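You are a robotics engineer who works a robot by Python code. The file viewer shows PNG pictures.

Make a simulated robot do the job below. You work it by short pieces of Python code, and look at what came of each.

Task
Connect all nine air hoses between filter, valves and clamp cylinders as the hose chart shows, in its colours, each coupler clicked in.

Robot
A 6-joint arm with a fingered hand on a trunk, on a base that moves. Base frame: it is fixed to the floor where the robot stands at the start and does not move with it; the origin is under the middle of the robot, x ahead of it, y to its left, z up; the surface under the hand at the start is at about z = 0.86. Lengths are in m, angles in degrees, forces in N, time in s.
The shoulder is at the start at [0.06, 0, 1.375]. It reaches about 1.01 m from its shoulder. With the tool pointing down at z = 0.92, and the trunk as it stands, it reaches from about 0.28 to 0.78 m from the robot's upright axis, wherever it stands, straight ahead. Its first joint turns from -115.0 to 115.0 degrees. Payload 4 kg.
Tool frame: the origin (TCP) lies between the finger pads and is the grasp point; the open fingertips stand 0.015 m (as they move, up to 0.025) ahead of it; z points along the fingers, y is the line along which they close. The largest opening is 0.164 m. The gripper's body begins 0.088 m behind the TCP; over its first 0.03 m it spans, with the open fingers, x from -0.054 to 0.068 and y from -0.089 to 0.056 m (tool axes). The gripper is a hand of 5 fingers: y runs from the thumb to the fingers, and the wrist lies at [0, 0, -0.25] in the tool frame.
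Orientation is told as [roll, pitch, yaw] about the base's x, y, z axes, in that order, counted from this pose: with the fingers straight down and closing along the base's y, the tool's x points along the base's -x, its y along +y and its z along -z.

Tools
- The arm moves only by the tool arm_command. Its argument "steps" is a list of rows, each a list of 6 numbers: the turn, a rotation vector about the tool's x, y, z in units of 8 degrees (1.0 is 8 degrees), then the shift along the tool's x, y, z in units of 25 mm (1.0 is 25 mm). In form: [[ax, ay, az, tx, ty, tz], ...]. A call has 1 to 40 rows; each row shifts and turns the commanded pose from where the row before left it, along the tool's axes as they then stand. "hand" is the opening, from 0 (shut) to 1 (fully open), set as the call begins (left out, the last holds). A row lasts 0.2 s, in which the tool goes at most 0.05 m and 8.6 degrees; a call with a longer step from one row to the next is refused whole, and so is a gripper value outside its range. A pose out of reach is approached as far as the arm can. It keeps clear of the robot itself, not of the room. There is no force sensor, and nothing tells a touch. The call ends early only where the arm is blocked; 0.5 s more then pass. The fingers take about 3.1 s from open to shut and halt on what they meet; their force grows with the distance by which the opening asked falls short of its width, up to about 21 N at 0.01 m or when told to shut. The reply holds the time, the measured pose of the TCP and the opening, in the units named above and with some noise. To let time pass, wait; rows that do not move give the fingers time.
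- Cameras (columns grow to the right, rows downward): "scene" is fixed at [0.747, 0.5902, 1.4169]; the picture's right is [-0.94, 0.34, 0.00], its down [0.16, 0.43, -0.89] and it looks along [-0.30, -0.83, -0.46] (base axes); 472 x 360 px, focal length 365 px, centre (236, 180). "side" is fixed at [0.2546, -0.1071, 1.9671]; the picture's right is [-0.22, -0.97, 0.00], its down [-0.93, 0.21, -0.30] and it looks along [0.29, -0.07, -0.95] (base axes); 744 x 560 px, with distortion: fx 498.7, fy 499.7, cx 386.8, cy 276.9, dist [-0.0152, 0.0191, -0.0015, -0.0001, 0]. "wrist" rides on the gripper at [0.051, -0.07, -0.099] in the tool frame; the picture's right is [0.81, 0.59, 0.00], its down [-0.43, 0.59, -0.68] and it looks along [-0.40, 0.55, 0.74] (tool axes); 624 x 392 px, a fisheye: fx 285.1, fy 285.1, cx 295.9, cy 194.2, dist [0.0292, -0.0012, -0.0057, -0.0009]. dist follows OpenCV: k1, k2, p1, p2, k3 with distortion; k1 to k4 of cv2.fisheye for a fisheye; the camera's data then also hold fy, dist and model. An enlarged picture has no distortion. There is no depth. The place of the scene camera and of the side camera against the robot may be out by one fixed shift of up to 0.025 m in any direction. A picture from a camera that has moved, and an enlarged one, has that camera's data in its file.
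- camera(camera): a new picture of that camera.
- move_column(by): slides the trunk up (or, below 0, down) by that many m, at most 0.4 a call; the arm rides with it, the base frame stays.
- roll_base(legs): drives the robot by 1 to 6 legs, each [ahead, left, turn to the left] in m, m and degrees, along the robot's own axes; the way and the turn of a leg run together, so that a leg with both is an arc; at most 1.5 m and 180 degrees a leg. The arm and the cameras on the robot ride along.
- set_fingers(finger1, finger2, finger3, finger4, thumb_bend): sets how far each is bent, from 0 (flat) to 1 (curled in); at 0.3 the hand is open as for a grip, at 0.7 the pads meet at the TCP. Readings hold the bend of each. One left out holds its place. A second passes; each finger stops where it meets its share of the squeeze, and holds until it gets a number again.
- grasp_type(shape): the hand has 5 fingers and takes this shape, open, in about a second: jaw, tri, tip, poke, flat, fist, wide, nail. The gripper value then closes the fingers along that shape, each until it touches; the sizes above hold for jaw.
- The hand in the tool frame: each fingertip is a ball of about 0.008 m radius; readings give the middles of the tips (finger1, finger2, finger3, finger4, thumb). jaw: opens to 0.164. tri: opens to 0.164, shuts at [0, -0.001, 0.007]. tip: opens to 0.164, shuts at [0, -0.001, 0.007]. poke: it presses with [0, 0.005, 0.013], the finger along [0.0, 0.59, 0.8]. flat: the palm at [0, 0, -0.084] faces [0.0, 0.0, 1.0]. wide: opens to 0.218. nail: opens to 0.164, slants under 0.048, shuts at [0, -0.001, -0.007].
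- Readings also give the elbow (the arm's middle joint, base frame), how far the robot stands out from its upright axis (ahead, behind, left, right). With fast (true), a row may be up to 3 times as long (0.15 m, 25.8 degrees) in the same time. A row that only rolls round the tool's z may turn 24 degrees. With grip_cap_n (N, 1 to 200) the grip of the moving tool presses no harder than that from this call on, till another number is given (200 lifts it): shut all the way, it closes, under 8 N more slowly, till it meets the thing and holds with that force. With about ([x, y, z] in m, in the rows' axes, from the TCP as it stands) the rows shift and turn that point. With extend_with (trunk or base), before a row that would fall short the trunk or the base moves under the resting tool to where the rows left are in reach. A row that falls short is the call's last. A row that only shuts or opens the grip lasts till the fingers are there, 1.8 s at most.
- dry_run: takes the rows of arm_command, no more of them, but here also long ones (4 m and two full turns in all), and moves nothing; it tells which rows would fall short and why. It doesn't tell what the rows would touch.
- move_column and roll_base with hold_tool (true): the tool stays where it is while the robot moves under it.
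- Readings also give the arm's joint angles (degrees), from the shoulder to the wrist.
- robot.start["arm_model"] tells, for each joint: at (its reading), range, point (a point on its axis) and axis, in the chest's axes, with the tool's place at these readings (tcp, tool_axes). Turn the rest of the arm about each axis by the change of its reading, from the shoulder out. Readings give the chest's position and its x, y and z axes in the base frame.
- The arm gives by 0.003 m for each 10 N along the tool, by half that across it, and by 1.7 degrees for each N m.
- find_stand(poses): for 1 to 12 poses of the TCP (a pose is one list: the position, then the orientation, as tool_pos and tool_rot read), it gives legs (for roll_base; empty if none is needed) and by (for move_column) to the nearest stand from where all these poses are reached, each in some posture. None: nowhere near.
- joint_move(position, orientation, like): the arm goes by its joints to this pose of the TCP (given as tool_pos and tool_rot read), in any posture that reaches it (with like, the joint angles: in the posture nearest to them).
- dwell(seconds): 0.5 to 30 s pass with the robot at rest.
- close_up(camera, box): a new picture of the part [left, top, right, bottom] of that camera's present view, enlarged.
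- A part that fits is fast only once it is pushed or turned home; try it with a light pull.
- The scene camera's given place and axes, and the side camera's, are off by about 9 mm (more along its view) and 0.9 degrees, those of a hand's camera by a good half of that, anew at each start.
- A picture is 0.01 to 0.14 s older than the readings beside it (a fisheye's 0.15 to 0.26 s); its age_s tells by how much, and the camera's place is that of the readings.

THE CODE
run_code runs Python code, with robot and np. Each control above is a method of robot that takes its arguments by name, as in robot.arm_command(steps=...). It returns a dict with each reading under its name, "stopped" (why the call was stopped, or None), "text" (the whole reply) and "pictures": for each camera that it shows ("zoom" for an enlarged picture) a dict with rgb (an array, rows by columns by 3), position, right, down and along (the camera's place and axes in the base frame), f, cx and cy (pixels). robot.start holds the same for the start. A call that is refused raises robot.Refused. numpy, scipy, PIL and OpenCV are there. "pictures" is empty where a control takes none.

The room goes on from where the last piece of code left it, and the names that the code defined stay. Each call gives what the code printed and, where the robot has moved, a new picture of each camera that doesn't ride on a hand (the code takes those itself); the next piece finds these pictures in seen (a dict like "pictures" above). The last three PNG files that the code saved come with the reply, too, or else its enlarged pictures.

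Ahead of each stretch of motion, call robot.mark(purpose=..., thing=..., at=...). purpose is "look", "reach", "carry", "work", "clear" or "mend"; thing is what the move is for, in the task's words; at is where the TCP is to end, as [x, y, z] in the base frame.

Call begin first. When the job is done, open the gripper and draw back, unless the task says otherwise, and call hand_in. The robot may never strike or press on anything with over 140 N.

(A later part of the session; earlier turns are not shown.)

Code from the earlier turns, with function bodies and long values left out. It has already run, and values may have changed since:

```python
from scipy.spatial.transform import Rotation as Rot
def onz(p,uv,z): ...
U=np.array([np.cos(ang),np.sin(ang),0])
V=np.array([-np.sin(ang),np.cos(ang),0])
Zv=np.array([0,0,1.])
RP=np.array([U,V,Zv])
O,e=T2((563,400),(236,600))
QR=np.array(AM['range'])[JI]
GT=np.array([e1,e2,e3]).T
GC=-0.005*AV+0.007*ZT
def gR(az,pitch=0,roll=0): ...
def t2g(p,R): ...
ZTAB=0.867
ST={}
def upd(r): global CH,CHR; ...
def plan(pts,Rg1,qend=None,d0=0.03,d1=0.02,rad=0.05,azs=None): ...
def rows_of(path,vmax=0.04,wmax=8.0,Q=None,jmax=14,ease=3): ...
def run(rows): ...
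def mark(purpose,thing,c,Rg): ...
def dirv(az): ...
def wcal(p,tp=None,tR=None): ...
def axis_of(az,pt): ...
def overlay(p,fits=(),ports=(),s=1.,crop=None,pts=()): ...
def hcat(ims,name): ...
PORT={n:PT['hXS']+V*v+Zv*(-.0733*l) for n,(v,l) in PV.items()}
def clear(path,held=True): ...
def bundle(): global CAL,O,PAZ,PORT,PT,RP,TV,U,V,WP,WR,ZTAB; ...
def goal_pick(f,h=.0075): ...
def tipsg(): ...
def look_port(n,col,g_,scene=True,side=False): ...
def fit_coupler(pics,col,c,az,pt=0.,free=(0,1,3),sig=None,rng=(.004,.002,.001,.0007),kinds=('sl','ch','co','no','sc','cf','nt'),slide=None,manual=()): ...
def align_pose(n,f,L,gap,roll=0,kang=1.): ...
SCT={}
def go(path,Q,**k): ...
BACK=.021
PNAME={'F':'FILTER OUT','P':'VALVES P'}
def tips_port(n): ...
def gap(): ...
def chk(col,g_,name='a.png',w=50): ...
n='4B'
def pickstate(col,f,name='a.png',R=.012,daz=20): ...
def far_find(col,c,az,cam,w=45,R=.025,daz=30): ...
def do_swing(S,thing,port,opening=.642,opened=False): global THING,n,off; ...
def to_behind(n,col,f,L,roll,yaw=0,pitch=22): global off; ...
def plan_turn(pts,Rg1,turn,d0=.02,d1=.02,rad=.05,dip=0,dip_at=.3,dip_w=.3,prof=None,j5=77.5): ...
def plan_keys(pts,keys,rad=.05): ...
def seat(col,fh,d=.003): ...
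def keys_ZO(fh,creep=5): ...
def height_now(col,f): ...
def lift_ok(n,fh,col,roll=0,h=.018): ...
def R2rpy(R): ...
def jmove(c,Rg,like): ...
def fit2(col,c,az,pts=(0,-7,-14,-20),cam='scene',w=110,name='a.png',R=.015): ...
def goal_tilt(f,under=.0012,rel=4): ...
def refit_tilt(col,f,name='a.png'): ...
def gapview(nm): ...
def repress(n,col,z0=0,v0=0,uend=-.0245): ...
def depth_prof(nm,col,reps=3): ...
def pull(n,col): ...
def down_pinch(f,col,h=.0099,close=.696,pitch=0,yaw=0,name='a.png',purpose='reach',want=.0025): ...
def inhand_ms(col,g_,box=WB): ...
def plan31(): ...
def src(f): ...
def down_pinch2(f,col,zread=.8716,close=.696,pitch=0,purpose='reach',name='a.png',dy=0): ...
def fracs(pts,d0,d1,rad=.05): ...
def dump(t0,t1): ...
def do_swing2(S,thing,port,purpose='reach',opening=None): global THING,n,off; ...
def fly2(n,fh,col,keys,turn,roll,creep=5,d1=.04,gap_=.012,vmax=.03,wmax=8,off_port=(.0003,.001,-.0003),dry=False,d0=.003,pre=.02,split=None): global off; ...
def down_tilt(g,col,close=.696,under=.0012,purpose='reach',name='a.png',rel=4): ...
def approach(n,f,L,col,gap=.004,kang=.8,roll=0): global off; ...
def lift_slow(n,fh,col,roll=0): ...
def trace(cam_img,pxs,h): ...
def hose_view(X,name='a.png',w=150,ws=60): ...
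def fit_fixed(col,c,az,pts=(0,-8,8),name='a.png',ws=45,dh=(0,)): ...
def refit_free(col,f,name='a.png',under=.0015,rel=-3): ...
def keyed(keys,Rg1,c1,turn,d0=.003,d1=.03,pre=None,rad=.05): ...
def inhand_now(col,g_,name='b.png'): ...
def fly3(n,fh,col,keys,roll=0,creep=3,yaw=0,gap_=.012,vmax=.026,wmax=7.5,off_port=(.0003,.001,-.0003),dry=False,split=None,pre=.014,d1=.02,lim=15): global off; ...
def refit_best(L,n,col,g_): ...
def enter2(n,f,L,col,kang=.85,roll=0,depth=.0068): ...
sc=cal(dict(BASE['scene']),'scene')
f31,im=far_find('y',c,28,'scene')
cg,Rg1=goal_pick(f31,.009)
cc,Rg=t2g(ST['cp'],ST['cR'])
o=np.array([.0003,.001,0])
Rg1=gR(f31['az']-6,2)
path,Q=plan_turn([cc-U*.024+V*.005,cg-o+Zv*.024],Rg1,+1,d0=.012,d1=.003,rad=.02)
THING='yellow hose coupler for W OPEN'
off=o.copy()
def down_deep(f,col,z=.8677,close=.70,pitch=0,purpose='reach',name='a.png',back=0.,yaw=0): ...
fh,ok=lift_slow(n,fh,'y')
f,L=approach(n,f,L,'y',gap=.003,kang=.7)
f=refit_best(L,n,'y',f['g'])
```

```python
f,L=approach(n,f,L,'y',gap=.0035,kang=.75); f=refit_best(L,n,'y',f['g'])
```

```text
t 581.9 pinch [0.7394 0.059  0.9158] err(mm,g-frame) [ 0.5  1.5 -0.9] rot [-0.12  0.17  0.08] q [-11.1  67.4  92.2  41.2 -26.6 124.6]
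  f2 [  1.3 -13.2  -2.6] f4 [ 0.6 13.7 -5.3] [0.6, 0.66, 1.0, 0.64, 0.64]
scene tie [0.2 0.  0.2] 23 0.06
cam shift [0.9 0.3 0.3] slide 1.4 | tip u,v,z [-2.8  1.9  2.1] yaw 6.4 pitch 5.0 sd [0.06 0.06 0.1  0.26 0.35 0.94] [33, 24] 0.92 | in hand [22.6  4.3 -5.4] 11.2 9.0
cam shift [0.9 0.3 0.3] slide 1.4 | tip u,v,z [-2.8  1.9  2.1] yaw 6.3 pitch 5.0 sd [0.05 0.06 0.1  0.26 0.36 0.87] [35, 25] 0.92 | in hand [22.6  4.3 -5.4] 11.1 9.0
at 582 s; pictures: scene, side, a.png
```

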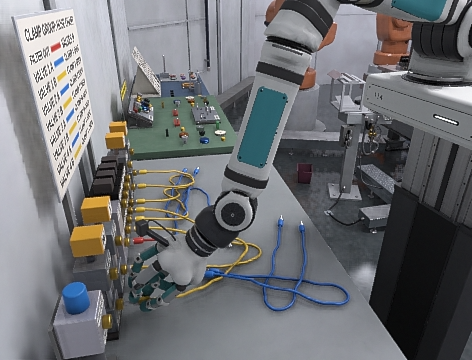

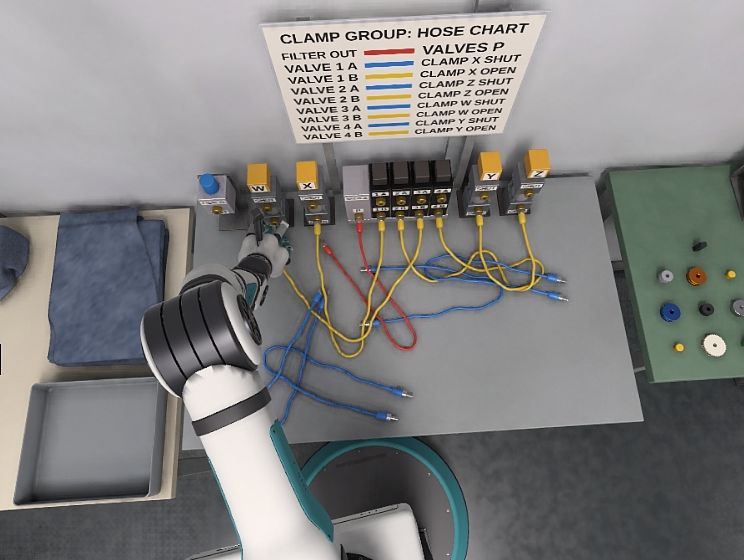

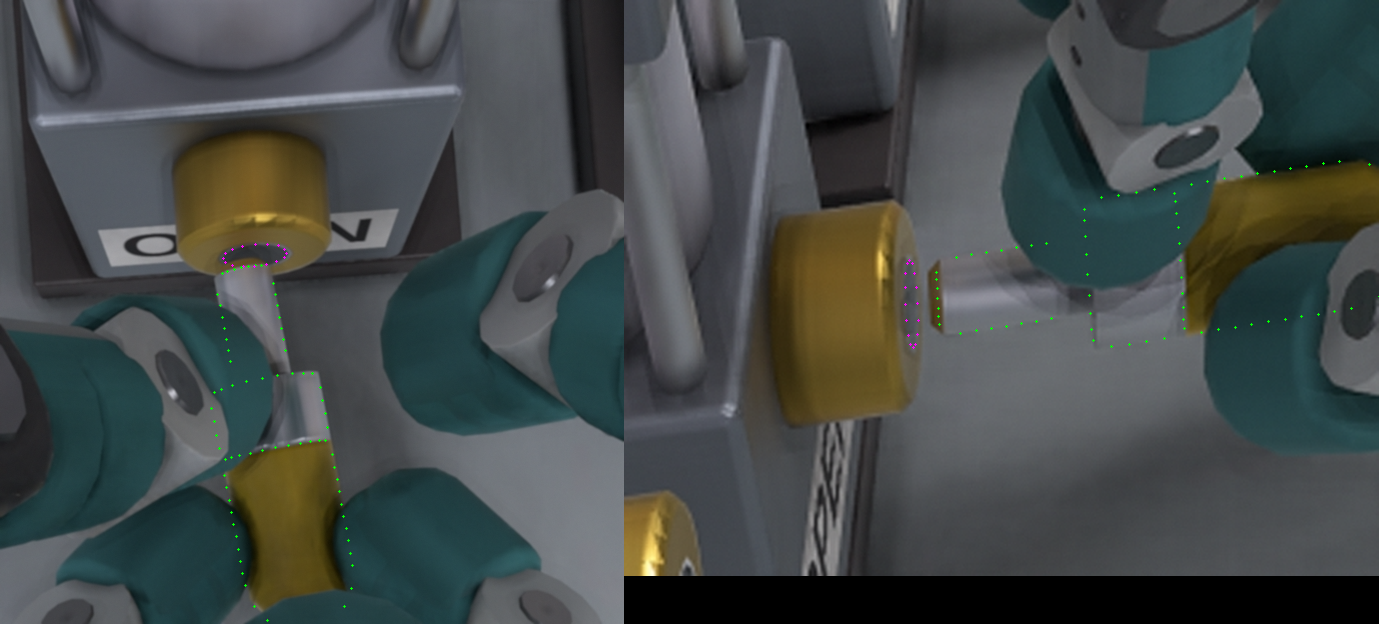

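```python
def nose_in(n,f,L,col,depth=.0012,bias=(0,0),kang=.0,name='b.png'):
    global off
    c1,Rg1=align_pose(n,f,L,.0025,kang=kang); c1=c1+V*bias[0]+Zv*bias[1]; mark('work',THING+', into '+PNAME[n],c1+U*.018,Rg1)
    path,Q=plan([c1,c1+U*(.0025+depth)],Rg1,d0=0,d1=.002+depth,rad=.001); go(path,Q,vmax=.0025,wmax=2.5,ease=1); tipsg(); print('gap %.1f'%gap())
    off=off+L['d']; L['d']=np.zeros(3)
    L2=look_port(n,col,f['g']); L2['sc']['position']=L2['sc']['position']+SCT.get(n,np.zeros(3)); zw=wcal(L2['z'],ST['cp']+off,ST['cR']); best=None
    for u0 in (depth-.015,depth-.013,depth-.017):
        try: g=fit_coupler([L2['sc']],col,PORT[n]+U*u0-axis_of(f['az'],f['pt'])*0+V*(-np.sin(np.radians(f['az']-PAZ))*.014)-Zv*np.sin(np.radians(f['pt']))*.014,f['az'],f['pt'],free=(0,1,2,4),sig=(.002,.001,.001,1,3),kinds=('sl','co','sc'))
        except Exception: continue
        if best is None or g['n'][0]>best['n'][0]: best=g
    print('collar u %.1f'%((best['c']-PORT[n])@U*1000),best['n']); hcat([overlay(L2['z'],s=1),overlay(L2['sc'],[best],s=1.6)],name); return best
g=nose_in(n,f,L,'y',bias=(-.0003,-.0003))
```

```text
t 583.1 pinch [0.7435 0.0545 0.9142] err(mm,g-frame) [ 1.3  0.1 -0. ] rot [-0.12  0.17  0.08] q [-10.6  67.9  91.4  41.1 -26.2 124.3]
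  f2 [  1.3 -13.2  -2.6] f4 [ 0.6 13.7 -5.3] [0.6, 0.66, 1.0, 0.64, 0.64]
gap 27.0
collar u -14.7 [13]
at 583 s; pictures: scene, side, b.png
```

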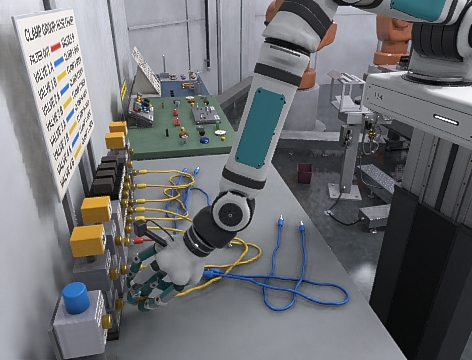

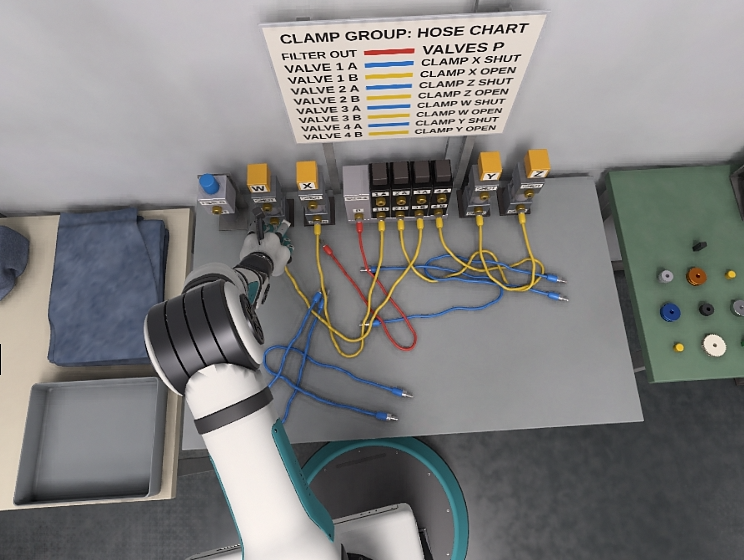

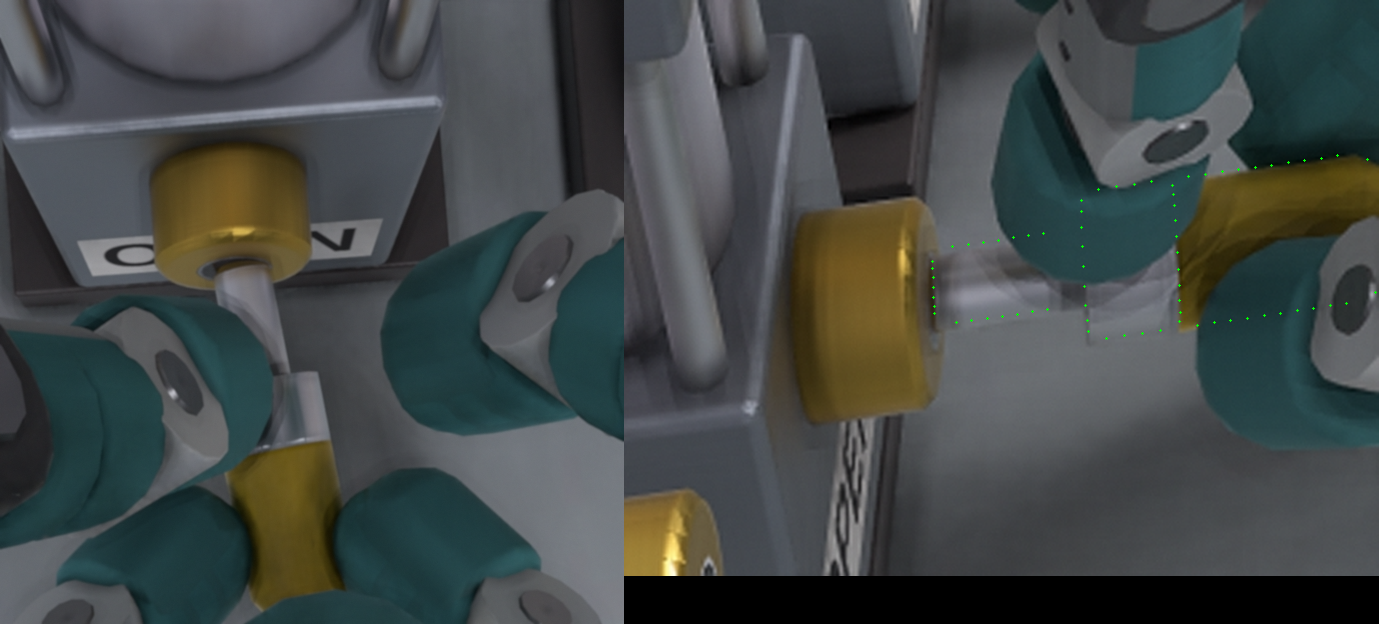

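```python
def nudge(n,col,f,du,dv=0,dz=0,name='b.png',u0=-.013):
    p,R=ST['cp'],ST['cR']; d1=V*dv+Zv*dz; rows=[]
    if dv or dz: rows.append([0.,0.,0.]+[float(x) for x in R.T@d1/.025])
    k=max(1,int(np.ceil(abs(du)/.002))); rows+=[[0.,0.,0.]+[float(x) for x in R.T@(U*du/k)/.025]]*k
    run(rows); tipsg(); print('gap %.1f'%gap())
    L2=look_port(n,col,f['g']); L2['sc']['position']=L2['sc']['position']+SCT.get(n,np.zeros(3)); best=None
    for u in (u0,u0+.002,u0-.002):
        try: g=fit_coupler([L2['sc']],col,PORT[n]+U*u-V*np.sin(np.radians(f['az']-PAZ))*.013-Zv*np.sin(np.radians(f['pt']))*.013,f['az'],f['pt'],free=(0,1,2,4),sig=(.002,.001,.001,1,3),kinds=('sl','co','sc'))
        except Exception: continue
        if best is None or g['n'][0]>best['n'][0]: best=g
    print('collar u %.1f'%((best['c']-PORT[n])@U*1000),best['n']); hcat([overlay(L2['z'],s=1),overlay(L2['sc'],[best],s=1.6)],name); return best
g=nudge(n,'y',f,.0015,dv=.001,dz=-.0003)
```

```text
t 583.8 pinch [0.7452 0.0559 0.9131] err(mm,g-frame) [ 1.3  0.7 -0.8] rot [-0.21  0.13  0.07] q [-10.7  68.1  91.   41.5 -26.1 124. ]
  f2 [  1.3 -13.2  -2.6] f4 [ 0.6 13.7 -5.3] [0.6, 0.66, 1.0, 0.64, 0.64]
gap 27.0
collar u -13.1 [16]
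at 584 s; pictures: scene, side, b.png
```

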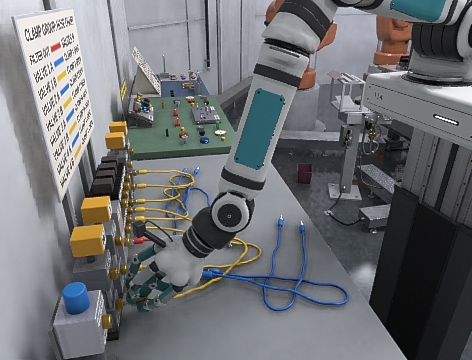

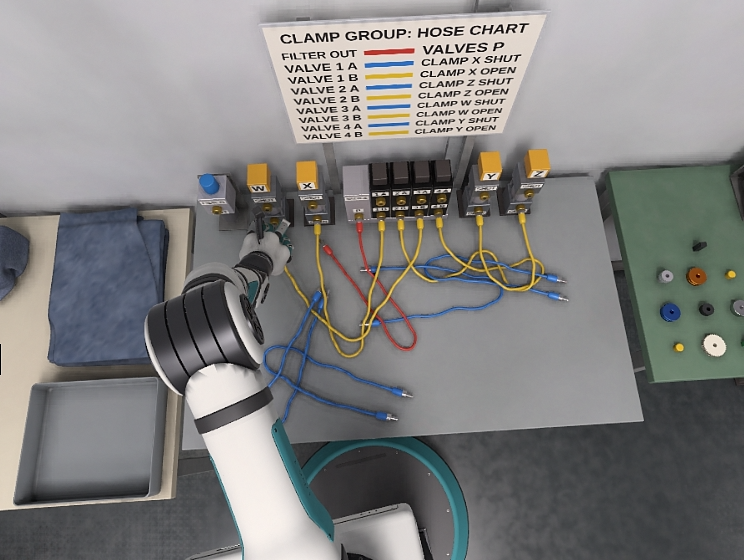

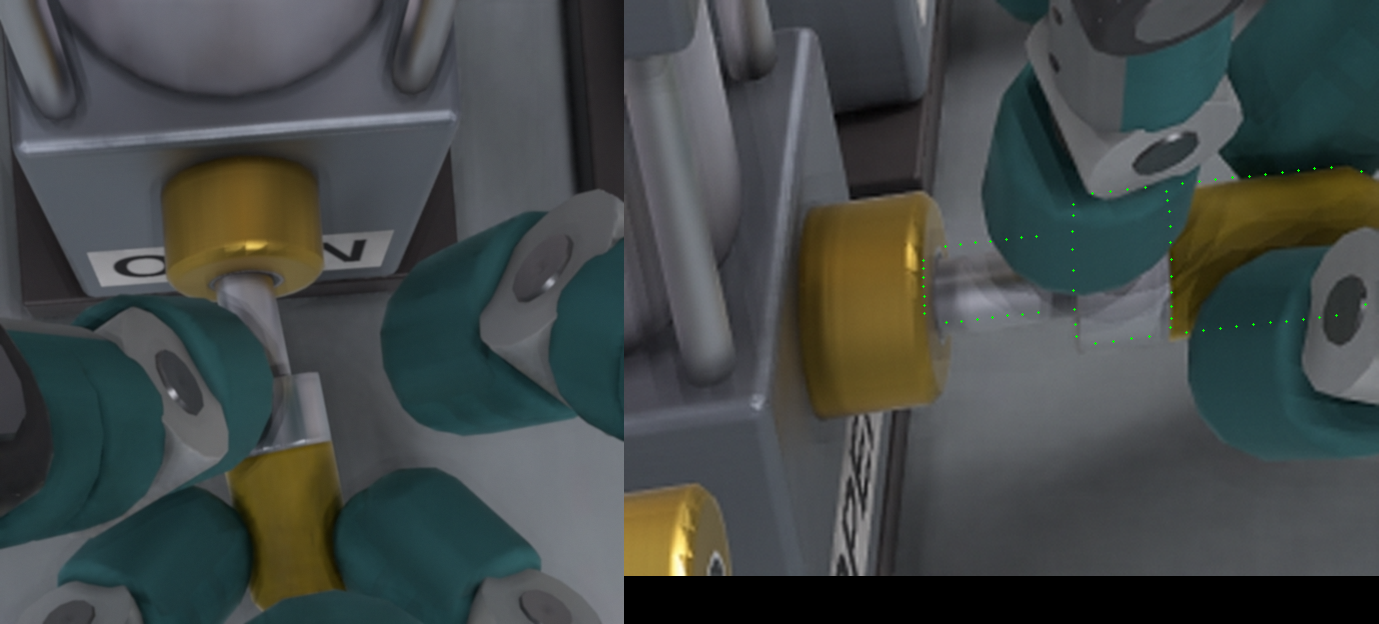

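```python
g=nudge(n,'y',f,.003,dv=.0008,dz=.0003,u0=-.011)
```

```text
t 584.7 pinch [0.7467 0.0566 0.913 ] err(mm,g-frame) [-0.3  0.7 -1.3] rot [-0.16  0.25  0.04] q [-10.7  68.2  90.5  42.1 -25.8 123.3]
  f2 [  1.3 -13.2  -2.6] f4 [-1.1 12.6 -6.6] [0.6, 0.66, 1.0, 0.64, 0.64]
gap 26.1
collar u -12.4 [18]
at 585 s; pictures: scene, side, b.png
```

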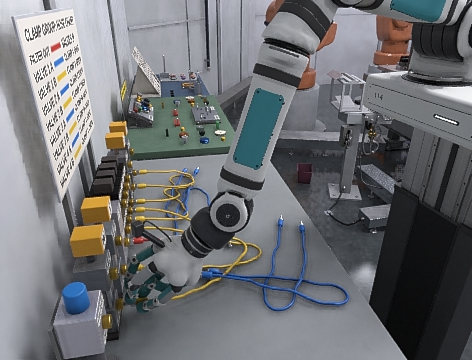

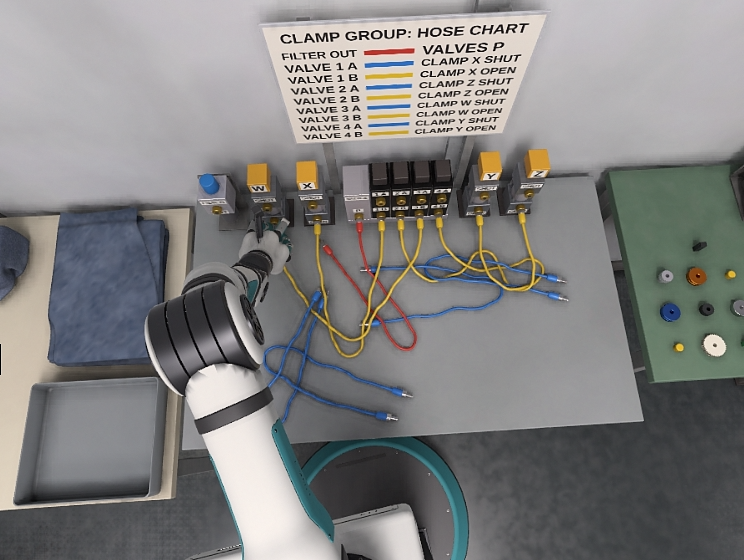

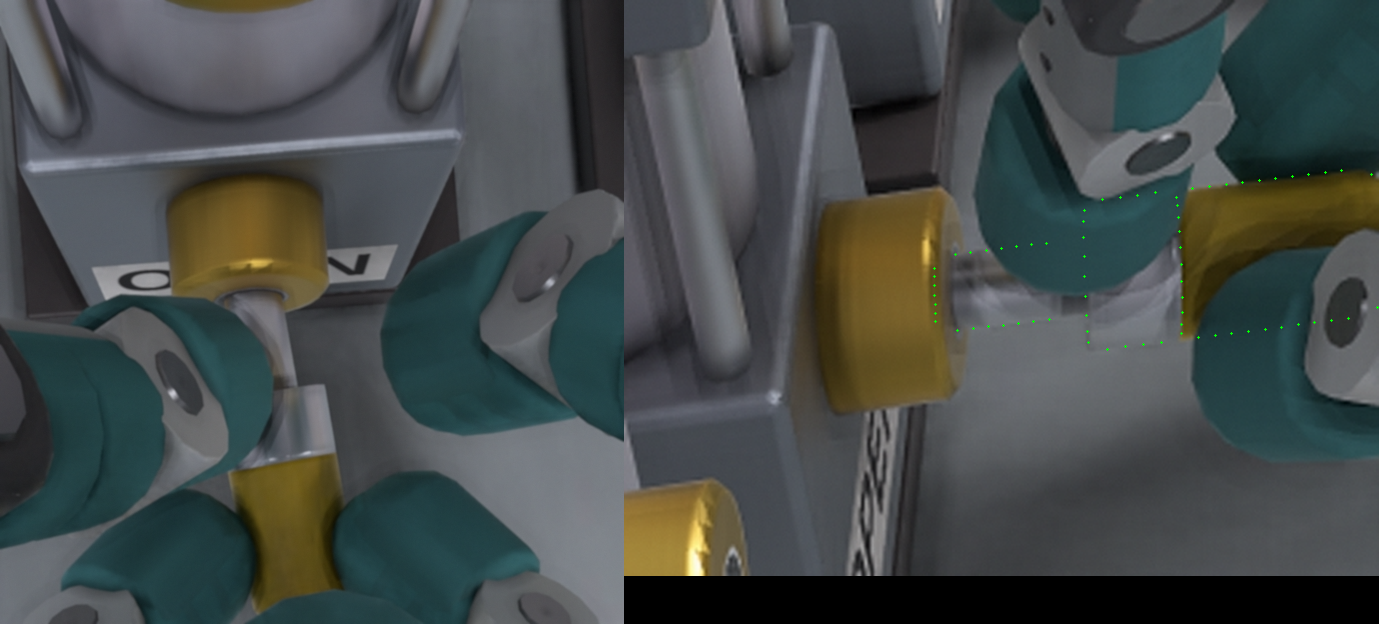

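```python
g=nudge(n,'y',f,.002,dv=.0008,dz=.0005,u0=-.011)
```

```text
t 585.9 pinch [0.7495 0.0566 0.9154] err(mm,g-frame) [0.3 0.4 0.6] rot [-0.16  0.25 -0.06] q [-10.7  68.3  90.   42.6 -25.5 122.7]
  f2 [-0.  -6.8  0.6] f4 [-0.4  7.4 -3.8] [0.6, 0.69, 1.0, 0.68, 0.64]
gap 14.8
collar u -13.2 [2]
at 586 s; pictures: scene, side, b.png
```

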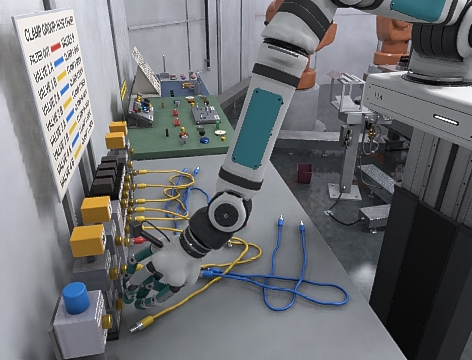

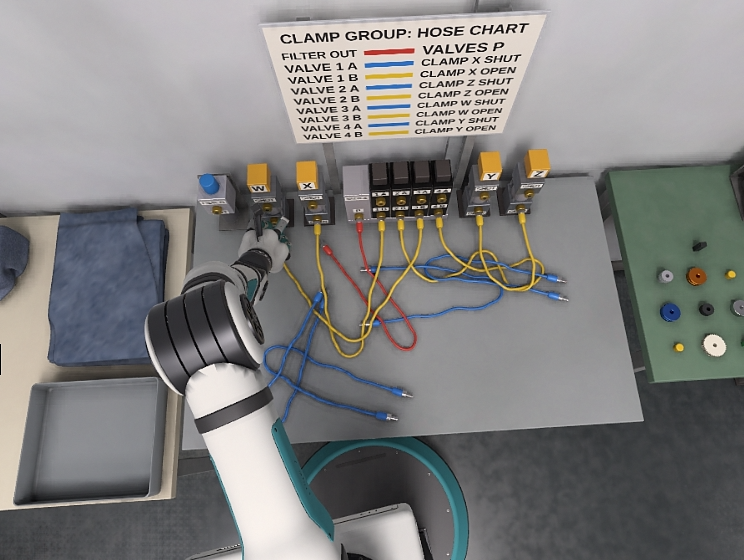

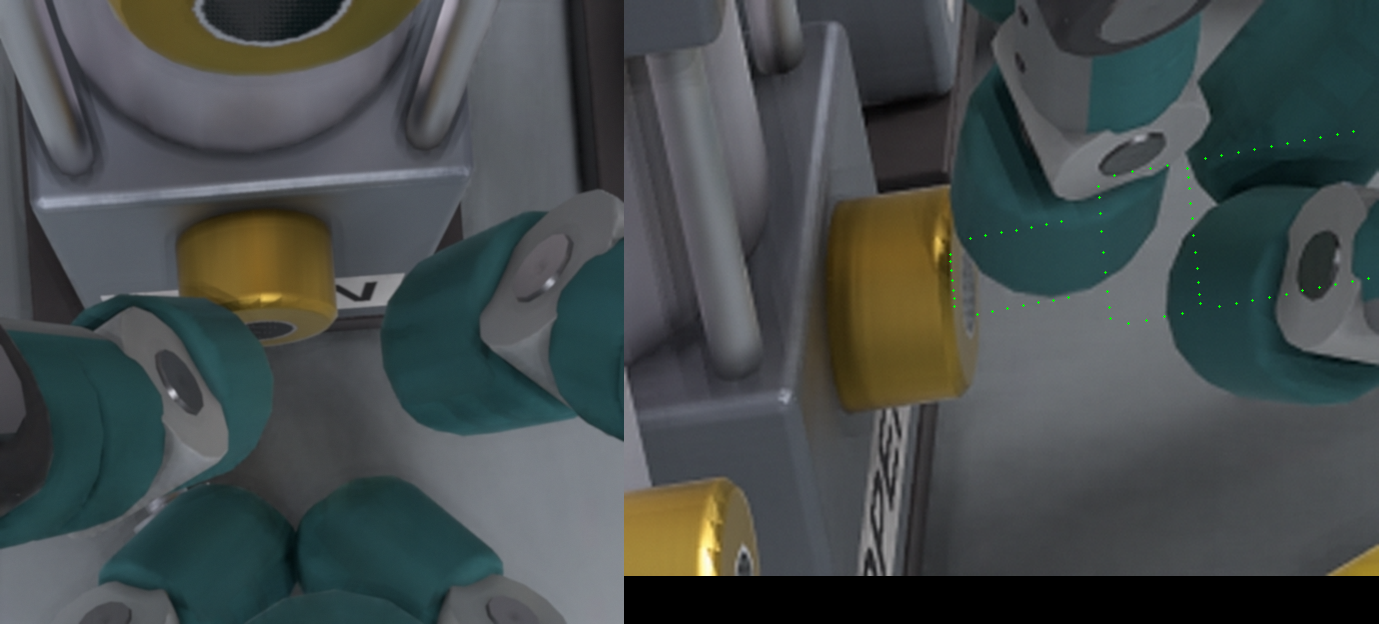

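```python
def run(rows,**kw):
    for i in range(0,len(rows),40):
        r=upd(robot.arm_command(steps=rows[i:i+40],**kw))
        for w in rows[i:i+40]:
            ST['cp']=ST['cp']+ST['cR']@np.array(w[3:])*.025; ST['cR']=ST['cR']@Rot.from_rotvec(np.radians(np.array(w[:3])*8)).as_matrix()
        if r['stopped']: print('STOPPED',r['stopped']); break
    c,Rg=t2g(ST['p'],ST['R'])
    print('t',r['clock'],'pinch',c,'err(mm,g-frame)',np.round(Rg.T@(ST['p']-ST['cp'])*1000,1),'rot',np.round(np.degrees(Rg.T@Rot.from_matrix(ST['R']@ST['cR'].T).as_rotvec()),2),'q',ST['q'])
    return r
def go(path,Q,cap=None,**k):
    lo=np.minimum(QR[:,0]+2,Q[0]-.1); hi=np.maximum(QR[:,1]-2,Q[0]+.1)
    assert np.all(Q>lo) and np.all(Q<hi),(Q.min(0),Q.max(0))
    return run(rows_of(path,Q=Q,**k),**({} if cap is None else dict(grip_cap_n=cap)))
c=onz(sc,[(140,325)],ZTAB+.0073)[0]; f31,im=far_find('y',c,20,'scene')
cg,Rg1=goal_pick(f31,.009); cc,Rg=t2g(ST['cp'],ST['cR']); o=np.array([.0003,.001,0]); Rg1=gR(f31['az']-5,2)
path,Q=plan_turn([cc-U*.022+V*.005,cg-o+Zv*.024],Rg1,+1,d0=.012,d1=.003,rad=.02); clear(path,False)
if (RP@(f31['c']-O))[0]<-.02:
    mark('mend',THING,cg,Rg1); upd(robot.set_fingers(finger2=.651,finger4=.651)); r=go(path,Q,vmax=.012,wmax=6,cap=9); off=o.copy(); tipsg(); print(r['text'][:300])
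    f=pickstate('y',f31,R=.008)
```

```text
y collar uv [-0.0216  0.124 ] az 21.0 [58] 0.98
turn 30 length 0.04 dip 0.0
max u (mm) [  4.   1.  -3.  -7. -11. -13. -11.  -9.  -7.  -5.  -3.] worst 4
min h (mm) [44. 44. 44. 43. 42. 39. 36. 33. 29. 26. 23.] worst 23
nose pitch [-4, -4, -4, -4, -3, -2, -1, 0, 1, 2, 2]
t 589.6 pinch [0.744  0.0728 0.8937] err(mm,g-frame) [ 2.1  0.3 -0.4] rot [-0.19 -0.14  0.13] q [ -2.1  72.3  92.  -18.5 -35.2 150.2]
  f2 [ -0.8 -18.2   0.1] f4 [-0.5 17.9 -1. ] [0.6, 0.65, 1.0, 0.65, 0.64]
clock: 589.6
tool_pos: [0.7419, 0.0722, 0.902]
tool_rot: [-44.0, 27.0, 131.1]
gripper_width: 0.0146
shape: fingers
bend: [0.6, 0.65, 1.0, 0.65, 0.64]
fingertips: [[0.0272, -0.0082, 0.007], [0.0115, 0.0151, 0.0064], [0.0132, -0.0173, -0.047], [-0.0181, -0.0056, 0.0073], [0.0002, -0.0202, 0.0072]]
joi
y collar uv [-0.0216  0.1236] az 20.9 [49] 0.92
pinch goal in hand frame [ -1.1  -0.4 -25. ] daz 4.9 | hand higher than thought: camera -3.3 reading -0.4
at 590 s; pictures: scene, side, a.png
```

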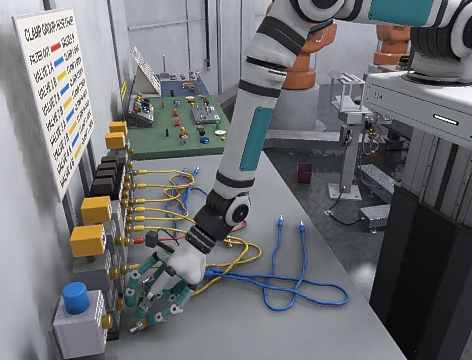

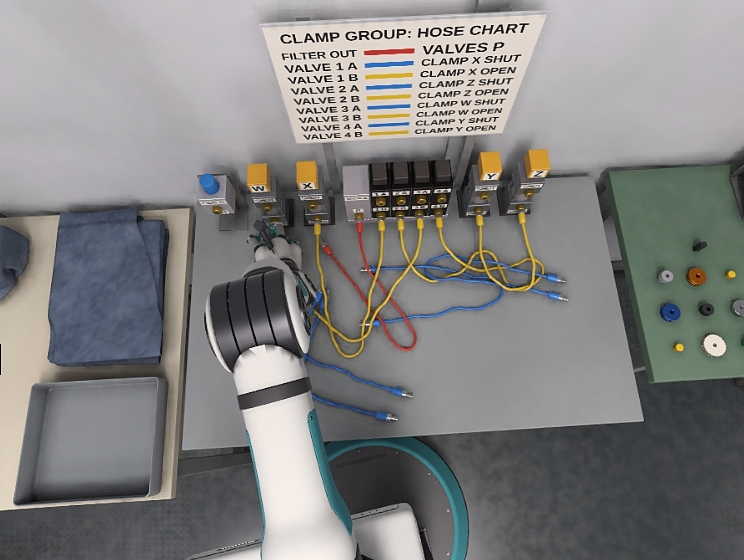

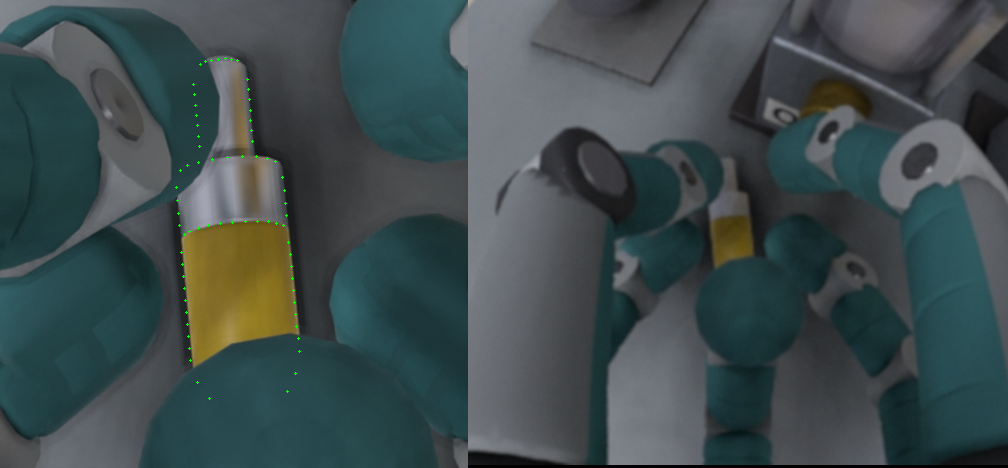

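```python
fh=down_deep(f,'y',z=.8681,yaw=-5,pitch=2,purpose='mend',name='c.png',back=.0005); print(gap())
fh,ok=lift_slow(n,fh,'y'); print(ok,gap())
```

```text
t 591.3 pinch [0.743  0.0714 0.8692] err(mm,g-frame) [ 1.5 -0.4  0.8] rot [-0.26 -0.26 -0.07] q [ -2.1  76.1  88.8 -18.2 -35.8 149.9]
  pinch over axis -1.3 [-1.2 -1.3] [52] goal in hand [-1.  -0.1] open tips z [0.2 0.2]
  tips pushed up by [0.2 1.3]
  f2 [  0.6 -16.9   0.2] f4 [-1.  17.4  0.2] [0.6, 0.65, 1.0, 0.65, 0.64]
in hand: collar [20.6  2.2  0.3] yaw 4.8 pitch -1.7 [52] 0.93 | tips 19.8 behind collar, -0.6 above axis, gap 31.9
  f2 [  0.6 -15.6   0. ] f4 [ 1.2 16.3  0.7] [0.6, 0.66, 1.0, 0.66, 0.64]
31.942761308315227
t 594.1 pinch [0.7428 0.0716 0.8878] err(mm,g-frame) [ 1.4 -0.1 -0.7] rot [-0.11 -0.1   0.08] q [ -2.1  73.2  91.4 -18.3 -35.4 150.1]
in hand: collar [ 19.4   1.7 -14.5] yaw 5.1 pitch -2.6 [51] 0.98 | tips 21.0 behind collar, 12.5 above axis, gap 31.0
  f2 [ -0.8 -15.9  -1. ] f4 [-0.9 15.1 -1. ] [0.6, 0.66, 1.0, 0.66, 0.64]
False 31.026762641306938
at 594 s; pictures: scene, side, c.png, b.png
```

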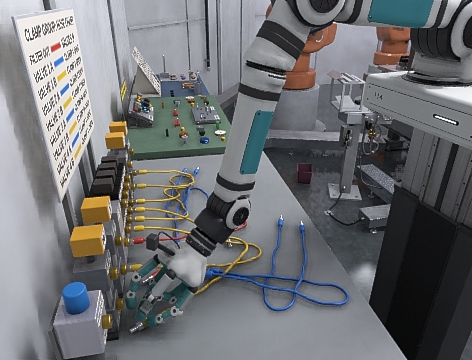

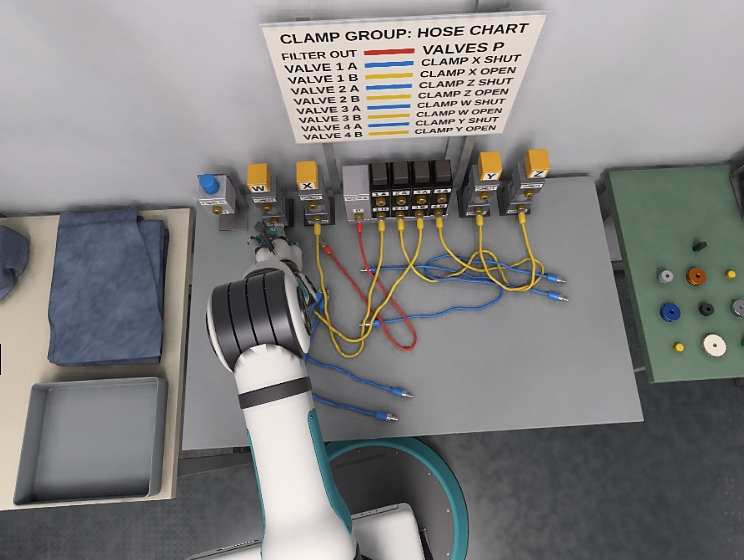

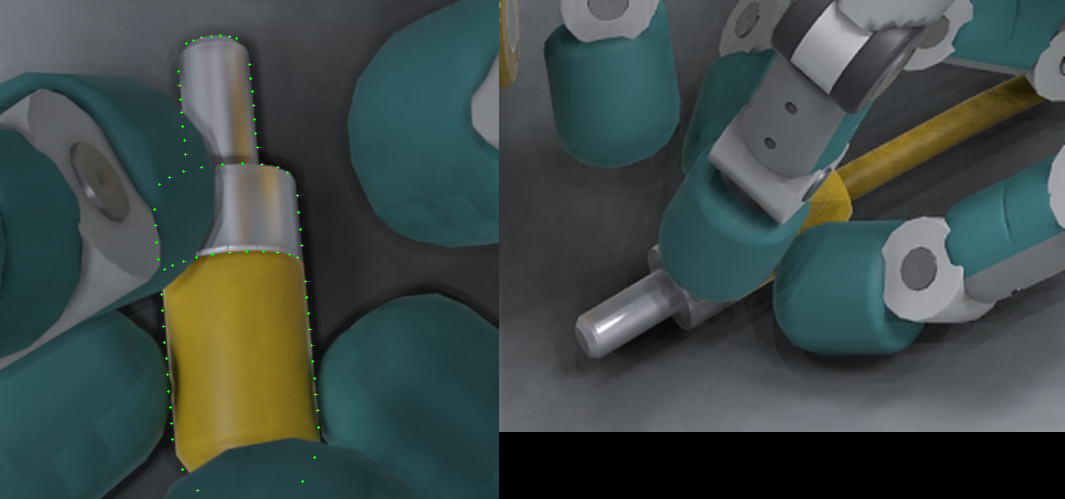

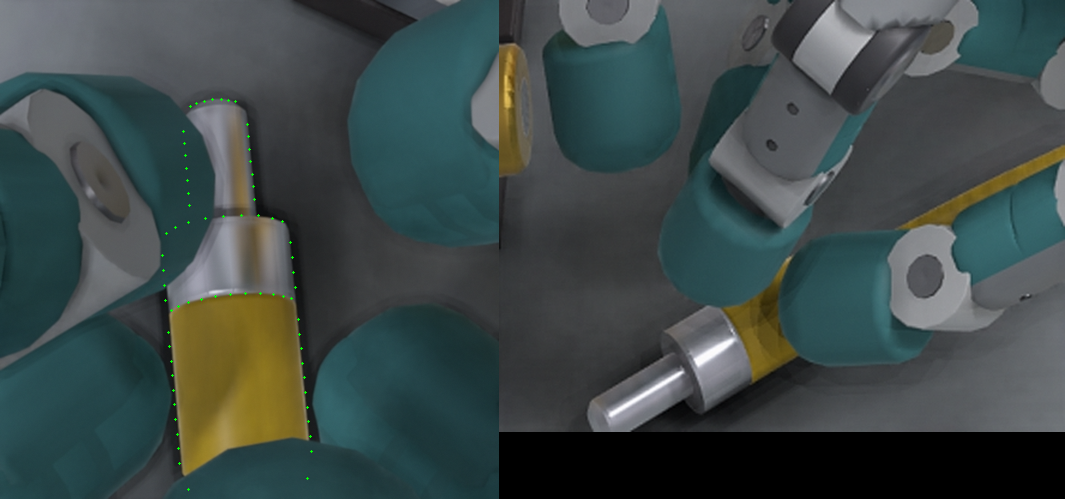

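```python
def down_deep(f,col,z=.8690,close=.696,pitch=0,purpose='reach',name='a.png',back=0.,yaw=0,cap=None):
    cg,Rg1=goal_pick(f,h=.008); cg=cg-dirv(f['az'])*back; Rg1=Rg1@gR(yaw,pitch); mark(purpose,THING,cg,Rg1); t0=(ST['tips']-GC)@GT
    cr,_=t2g(ST['p'],ST['R']); cc,_=t2g(ST['cp'],ST['cR']); goal=cg-off; goal[2]=z-np.clip((cr-cc)[2]*.4,-.0008,.0005)
    path,Q=plan(([goal+Zv*.013] if cc[2]-goal[2]>.02 else [])+[goal],Rg1,d0=0,d1=.009,rad=.004); go(path,Q,vmax=.007,wmax=4,cap=cap)
    o,g,d=height_now(col,f); t1=(ST['tips']-GC)@GT; print('  tips pushed up by',np.round((t1-t0)[[1,3],2]*1000,1)); tipsg()
    upd(robot.set_fingers(finger2=close,finger4=close)); a=Rg1.T@dirv(f['az'])
    return chk(col,dict(c=a*(BACK+.002+back)-Zv*.001,az=np.degrees(np.arctan2(a[1],a[0])),pt=np.degrees(np.arcsin(a[2]))),name)
mark('mend',THING,cg,Rg1); upd(robot.set_fingers(finger2=.65,finger4=.65)); tipsg(); f=pickstate('y',f,R=.006)
fh=down_deep(f,'y',z=.8690,yaw=-5,pitch=2,purpose='mend',name='c.png',back=.0005,cap=200); print(gap())
```

```text
f2 [ -0.6 -17.8  -1.6] f4 [-0.3 16.6 -0.6] [0.6, 0.65, 1.0, 0.65, 0.64]
y collar uv [-0.0221  0.1228] az 20.6 [53] 0.91
pinch goal in hand frame [ -0.9  -0.3 -19.4] daz 4.7 | hand higher than thought: camera -3.1 reading -0.9
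t 596.4 pinch [0.7413 0.0711 0.8701] err(mm,g-frame) [0.6 0.1 0.7] rot [-0.02 -0.26  0.36] q [ -1.9  76.   89.1 -18.3 -36.  149.9]
  pinch over axis -1.2 [-1.2 -1.2] [49] goal in hand [0.3 0.9] open tips z [0.2 0.3]
  tips pushed up by [1.8 0.9]
  f2 [  0.2 -17.3   0.2] f4 [-1.2 17.7  0.3] [0.6, 0.65, 1.0, 0.65, 0.64]
in hand: collar [25.   1.4 -1.1] yaw 3.1 pitch -1.6 [38] 1.0 | tips 22.8 behind collar, 0.3 above axis, gap 26.6
  f2 [  2.5 -13.5  -0.2] f4 [ 2.  13.1 -0.1] [0.6, 0.66, 1.0, 0.66, 0.64]
26.61390613946025
at 598 s; pictures: scene, side, a.png, c.png
```

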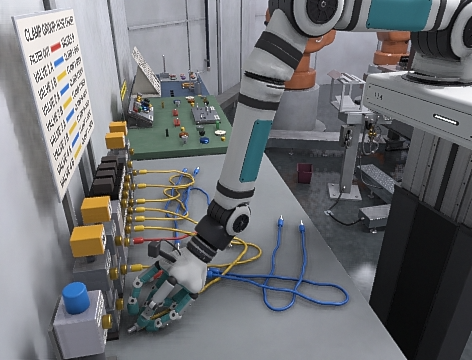

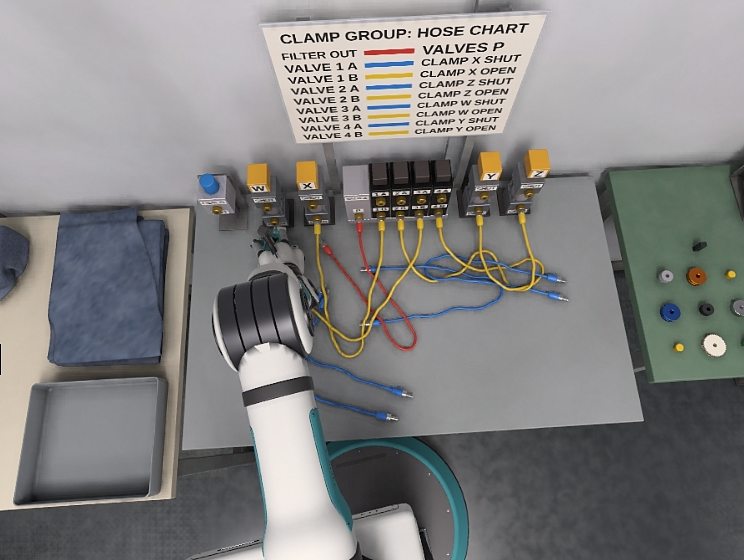

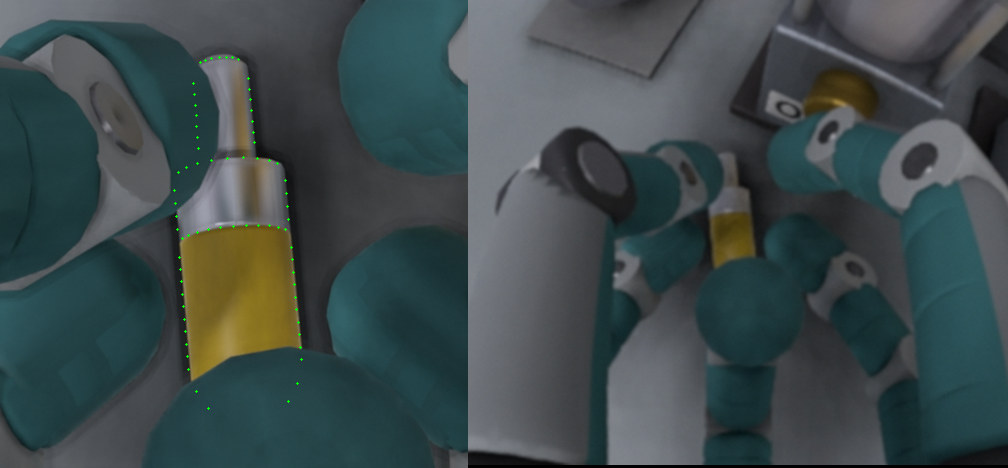

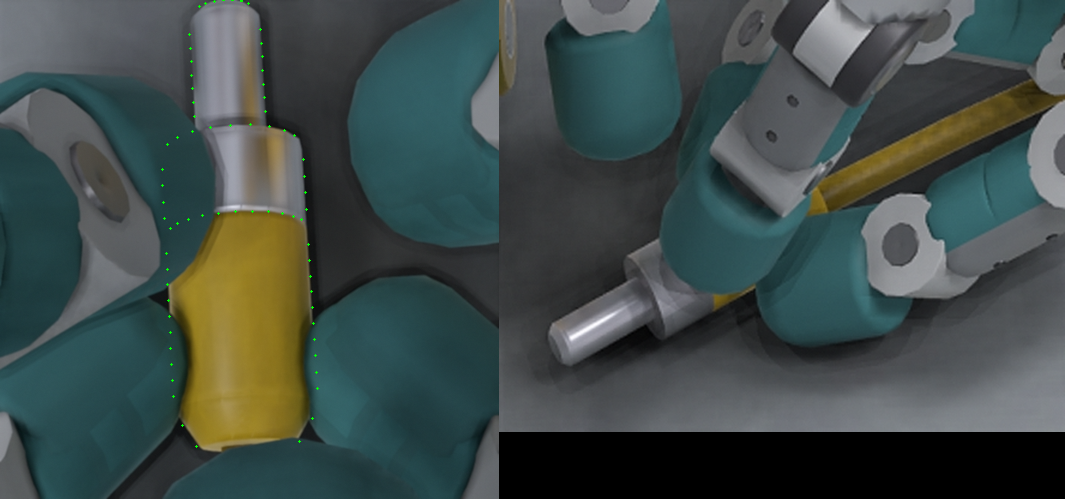

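```python
fh,ok=lift_ok(n,fh,'y'); print(ok,gap())
if gap()>24.8:
    fh['c'][2]=-.003
    f,L=fly3(n,fh,'y',[(-.055,.113,.042,3,0)],creep=3,yaw=3,vmax=.01,wmax=5,pre=.006,d1=.004,gap_=.008,off_port=(.0003,0,-.0003)); f=refit_best(L,n,'y',f['g'])
```

```text
t 598.7 pinch [0.7421 0.0712 0.886 ] err(mm,g-frame) [ 1.3  0.  -1.4] rot [-0.1  -0.1   0.28] q [ -2.   73.3  91.4 -18.4 -35.5 150.1]
in hand: collar [24.   1.  -1.2] yaw 1.6 pitch -1.1 [39] 1.0 | tips 22.2 behind collar, 0.1 above axis, gap 26.1
  f2 [  1.9 -13.2  -0.5] f4 [ 1.9 12.8 -1. ] [0.6, 0.67, 1.0, 0.66, 0.64]
True 26.054750046776498
q min [-12.  68.  92. -18. -36. 128.] max [ -2.  73.  97.  38. -31. 150.] end [-12.  68.  94.  38. -31. 128.] ok True
t 600.8 pinch [0.7335 0.0606 0.9112] err(mm,g-frame) [ 0.9  0.1 -0.7] rot [ 0.08 -0.17  0.09] q [-11.9  68.3  93.5  38.2 -30.9 128.6]
  f2 [  1.  -11.9  -0. ] f4 [ 1.2 11.5 -1.1] [0.6, 0.67, 1.0, 0.66, 0.64]
gap 23.5
scene tie [0.2 0.  0.2] 21 0.06
cam shift [ 0.1 -0.7  0.1] slide 4.2 | tip u,v,z [-7.  -0.5 -0.3] yaw 0.1 pitch 0.4 sd [0.05 0.05 0.15 0.27 0.53 0.94] [40, 24] 1.0 | in hand [24.9  2.4 -2.6] 4.8 2.3
cam shift [ 0.1 -0.7  0.1] slide 4.4 | tip u,v,z [-7.  -0.5 -0.4] yaw 0.1 pitch 0.3 sd [0.05 0.06 0.15 0.32 0.53 0.92] [37, 25] 1.0 | in hand [24.9  2.4 -2.6] 4.8 2.2
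at 601 s; pictures: scene, side, b.png, a.png
```

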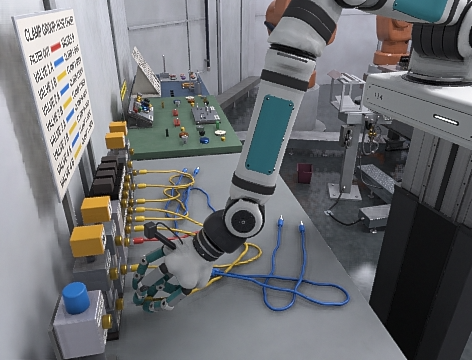

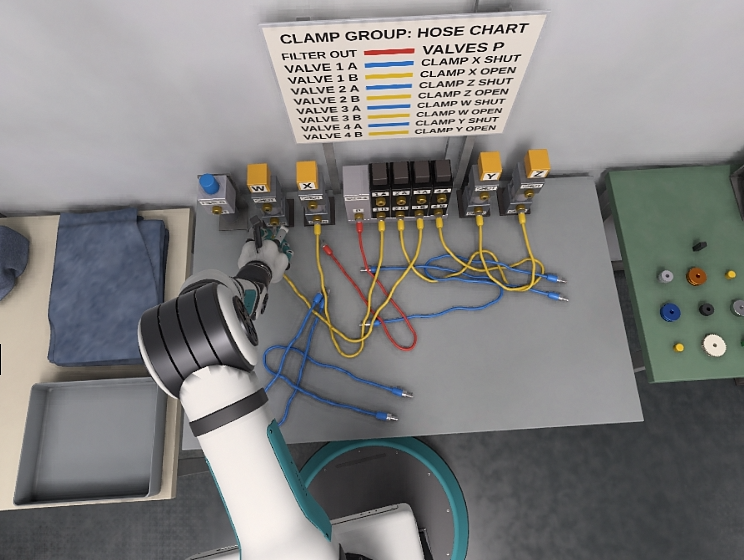

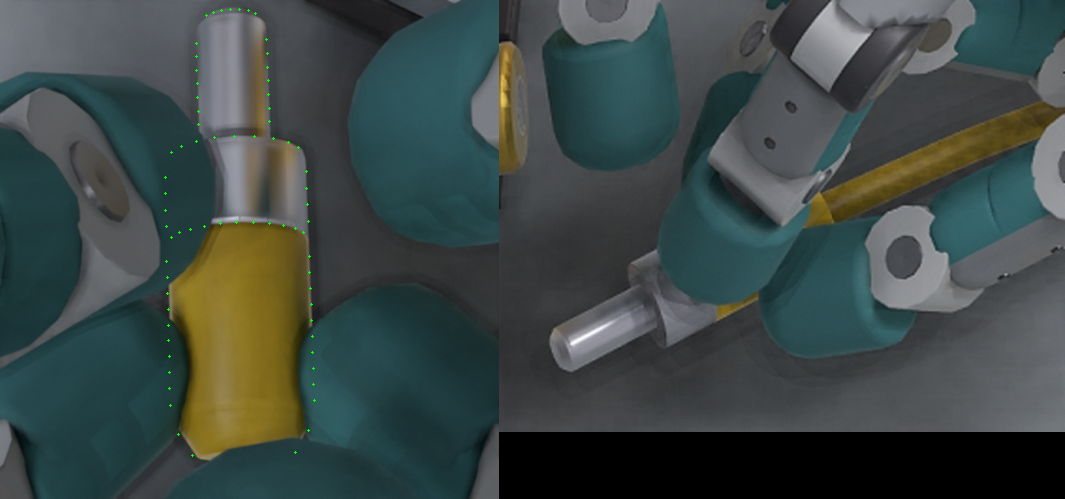

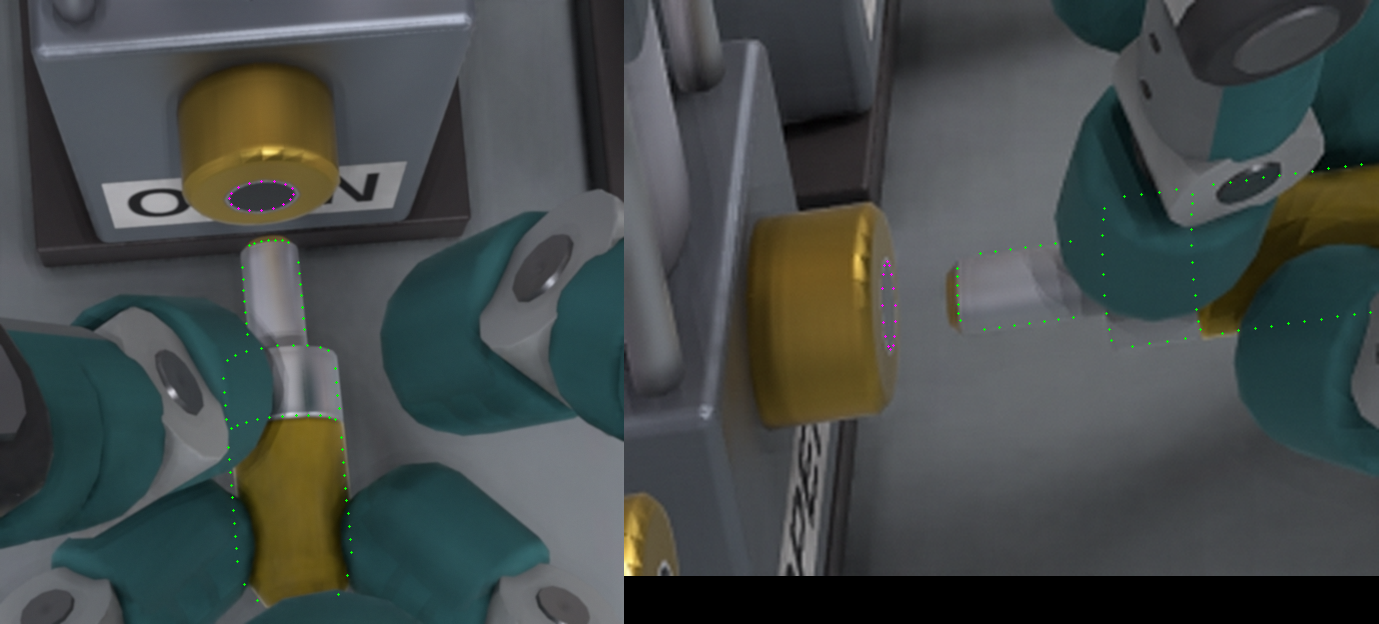

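```python
mark('work',THING+', into '+PNAME[n],t2g(ST['cp'],ST['cR'])[0]+U*.022,t2g(ST['cp'],ST['cR'])[1]); off=off+L['d']; L['d']=np.zeros(3)
g=nudge(n,'y',f,.0078,dv=.0002,dz=.0003,u0=-.0142)
```

```text
t 602.5 pinch [0.74   0.0589 0.9122] err(mm,g-frame) [-0.1 -0.8 -0. ] rot [ 0.08 -0.17  0.19] q [-11.6  68.7  92.1  38.9 -30.  127.4]
  f2 [  2.4 -13.1   1.2] f4 [-0.3 11.5 -2.2] [0.6, 0.67, 1.0, 0.66, 0.64]
gap 24.9
collar u -15.5 [12]
at 603 s; pictures: scene, side, b.png
```

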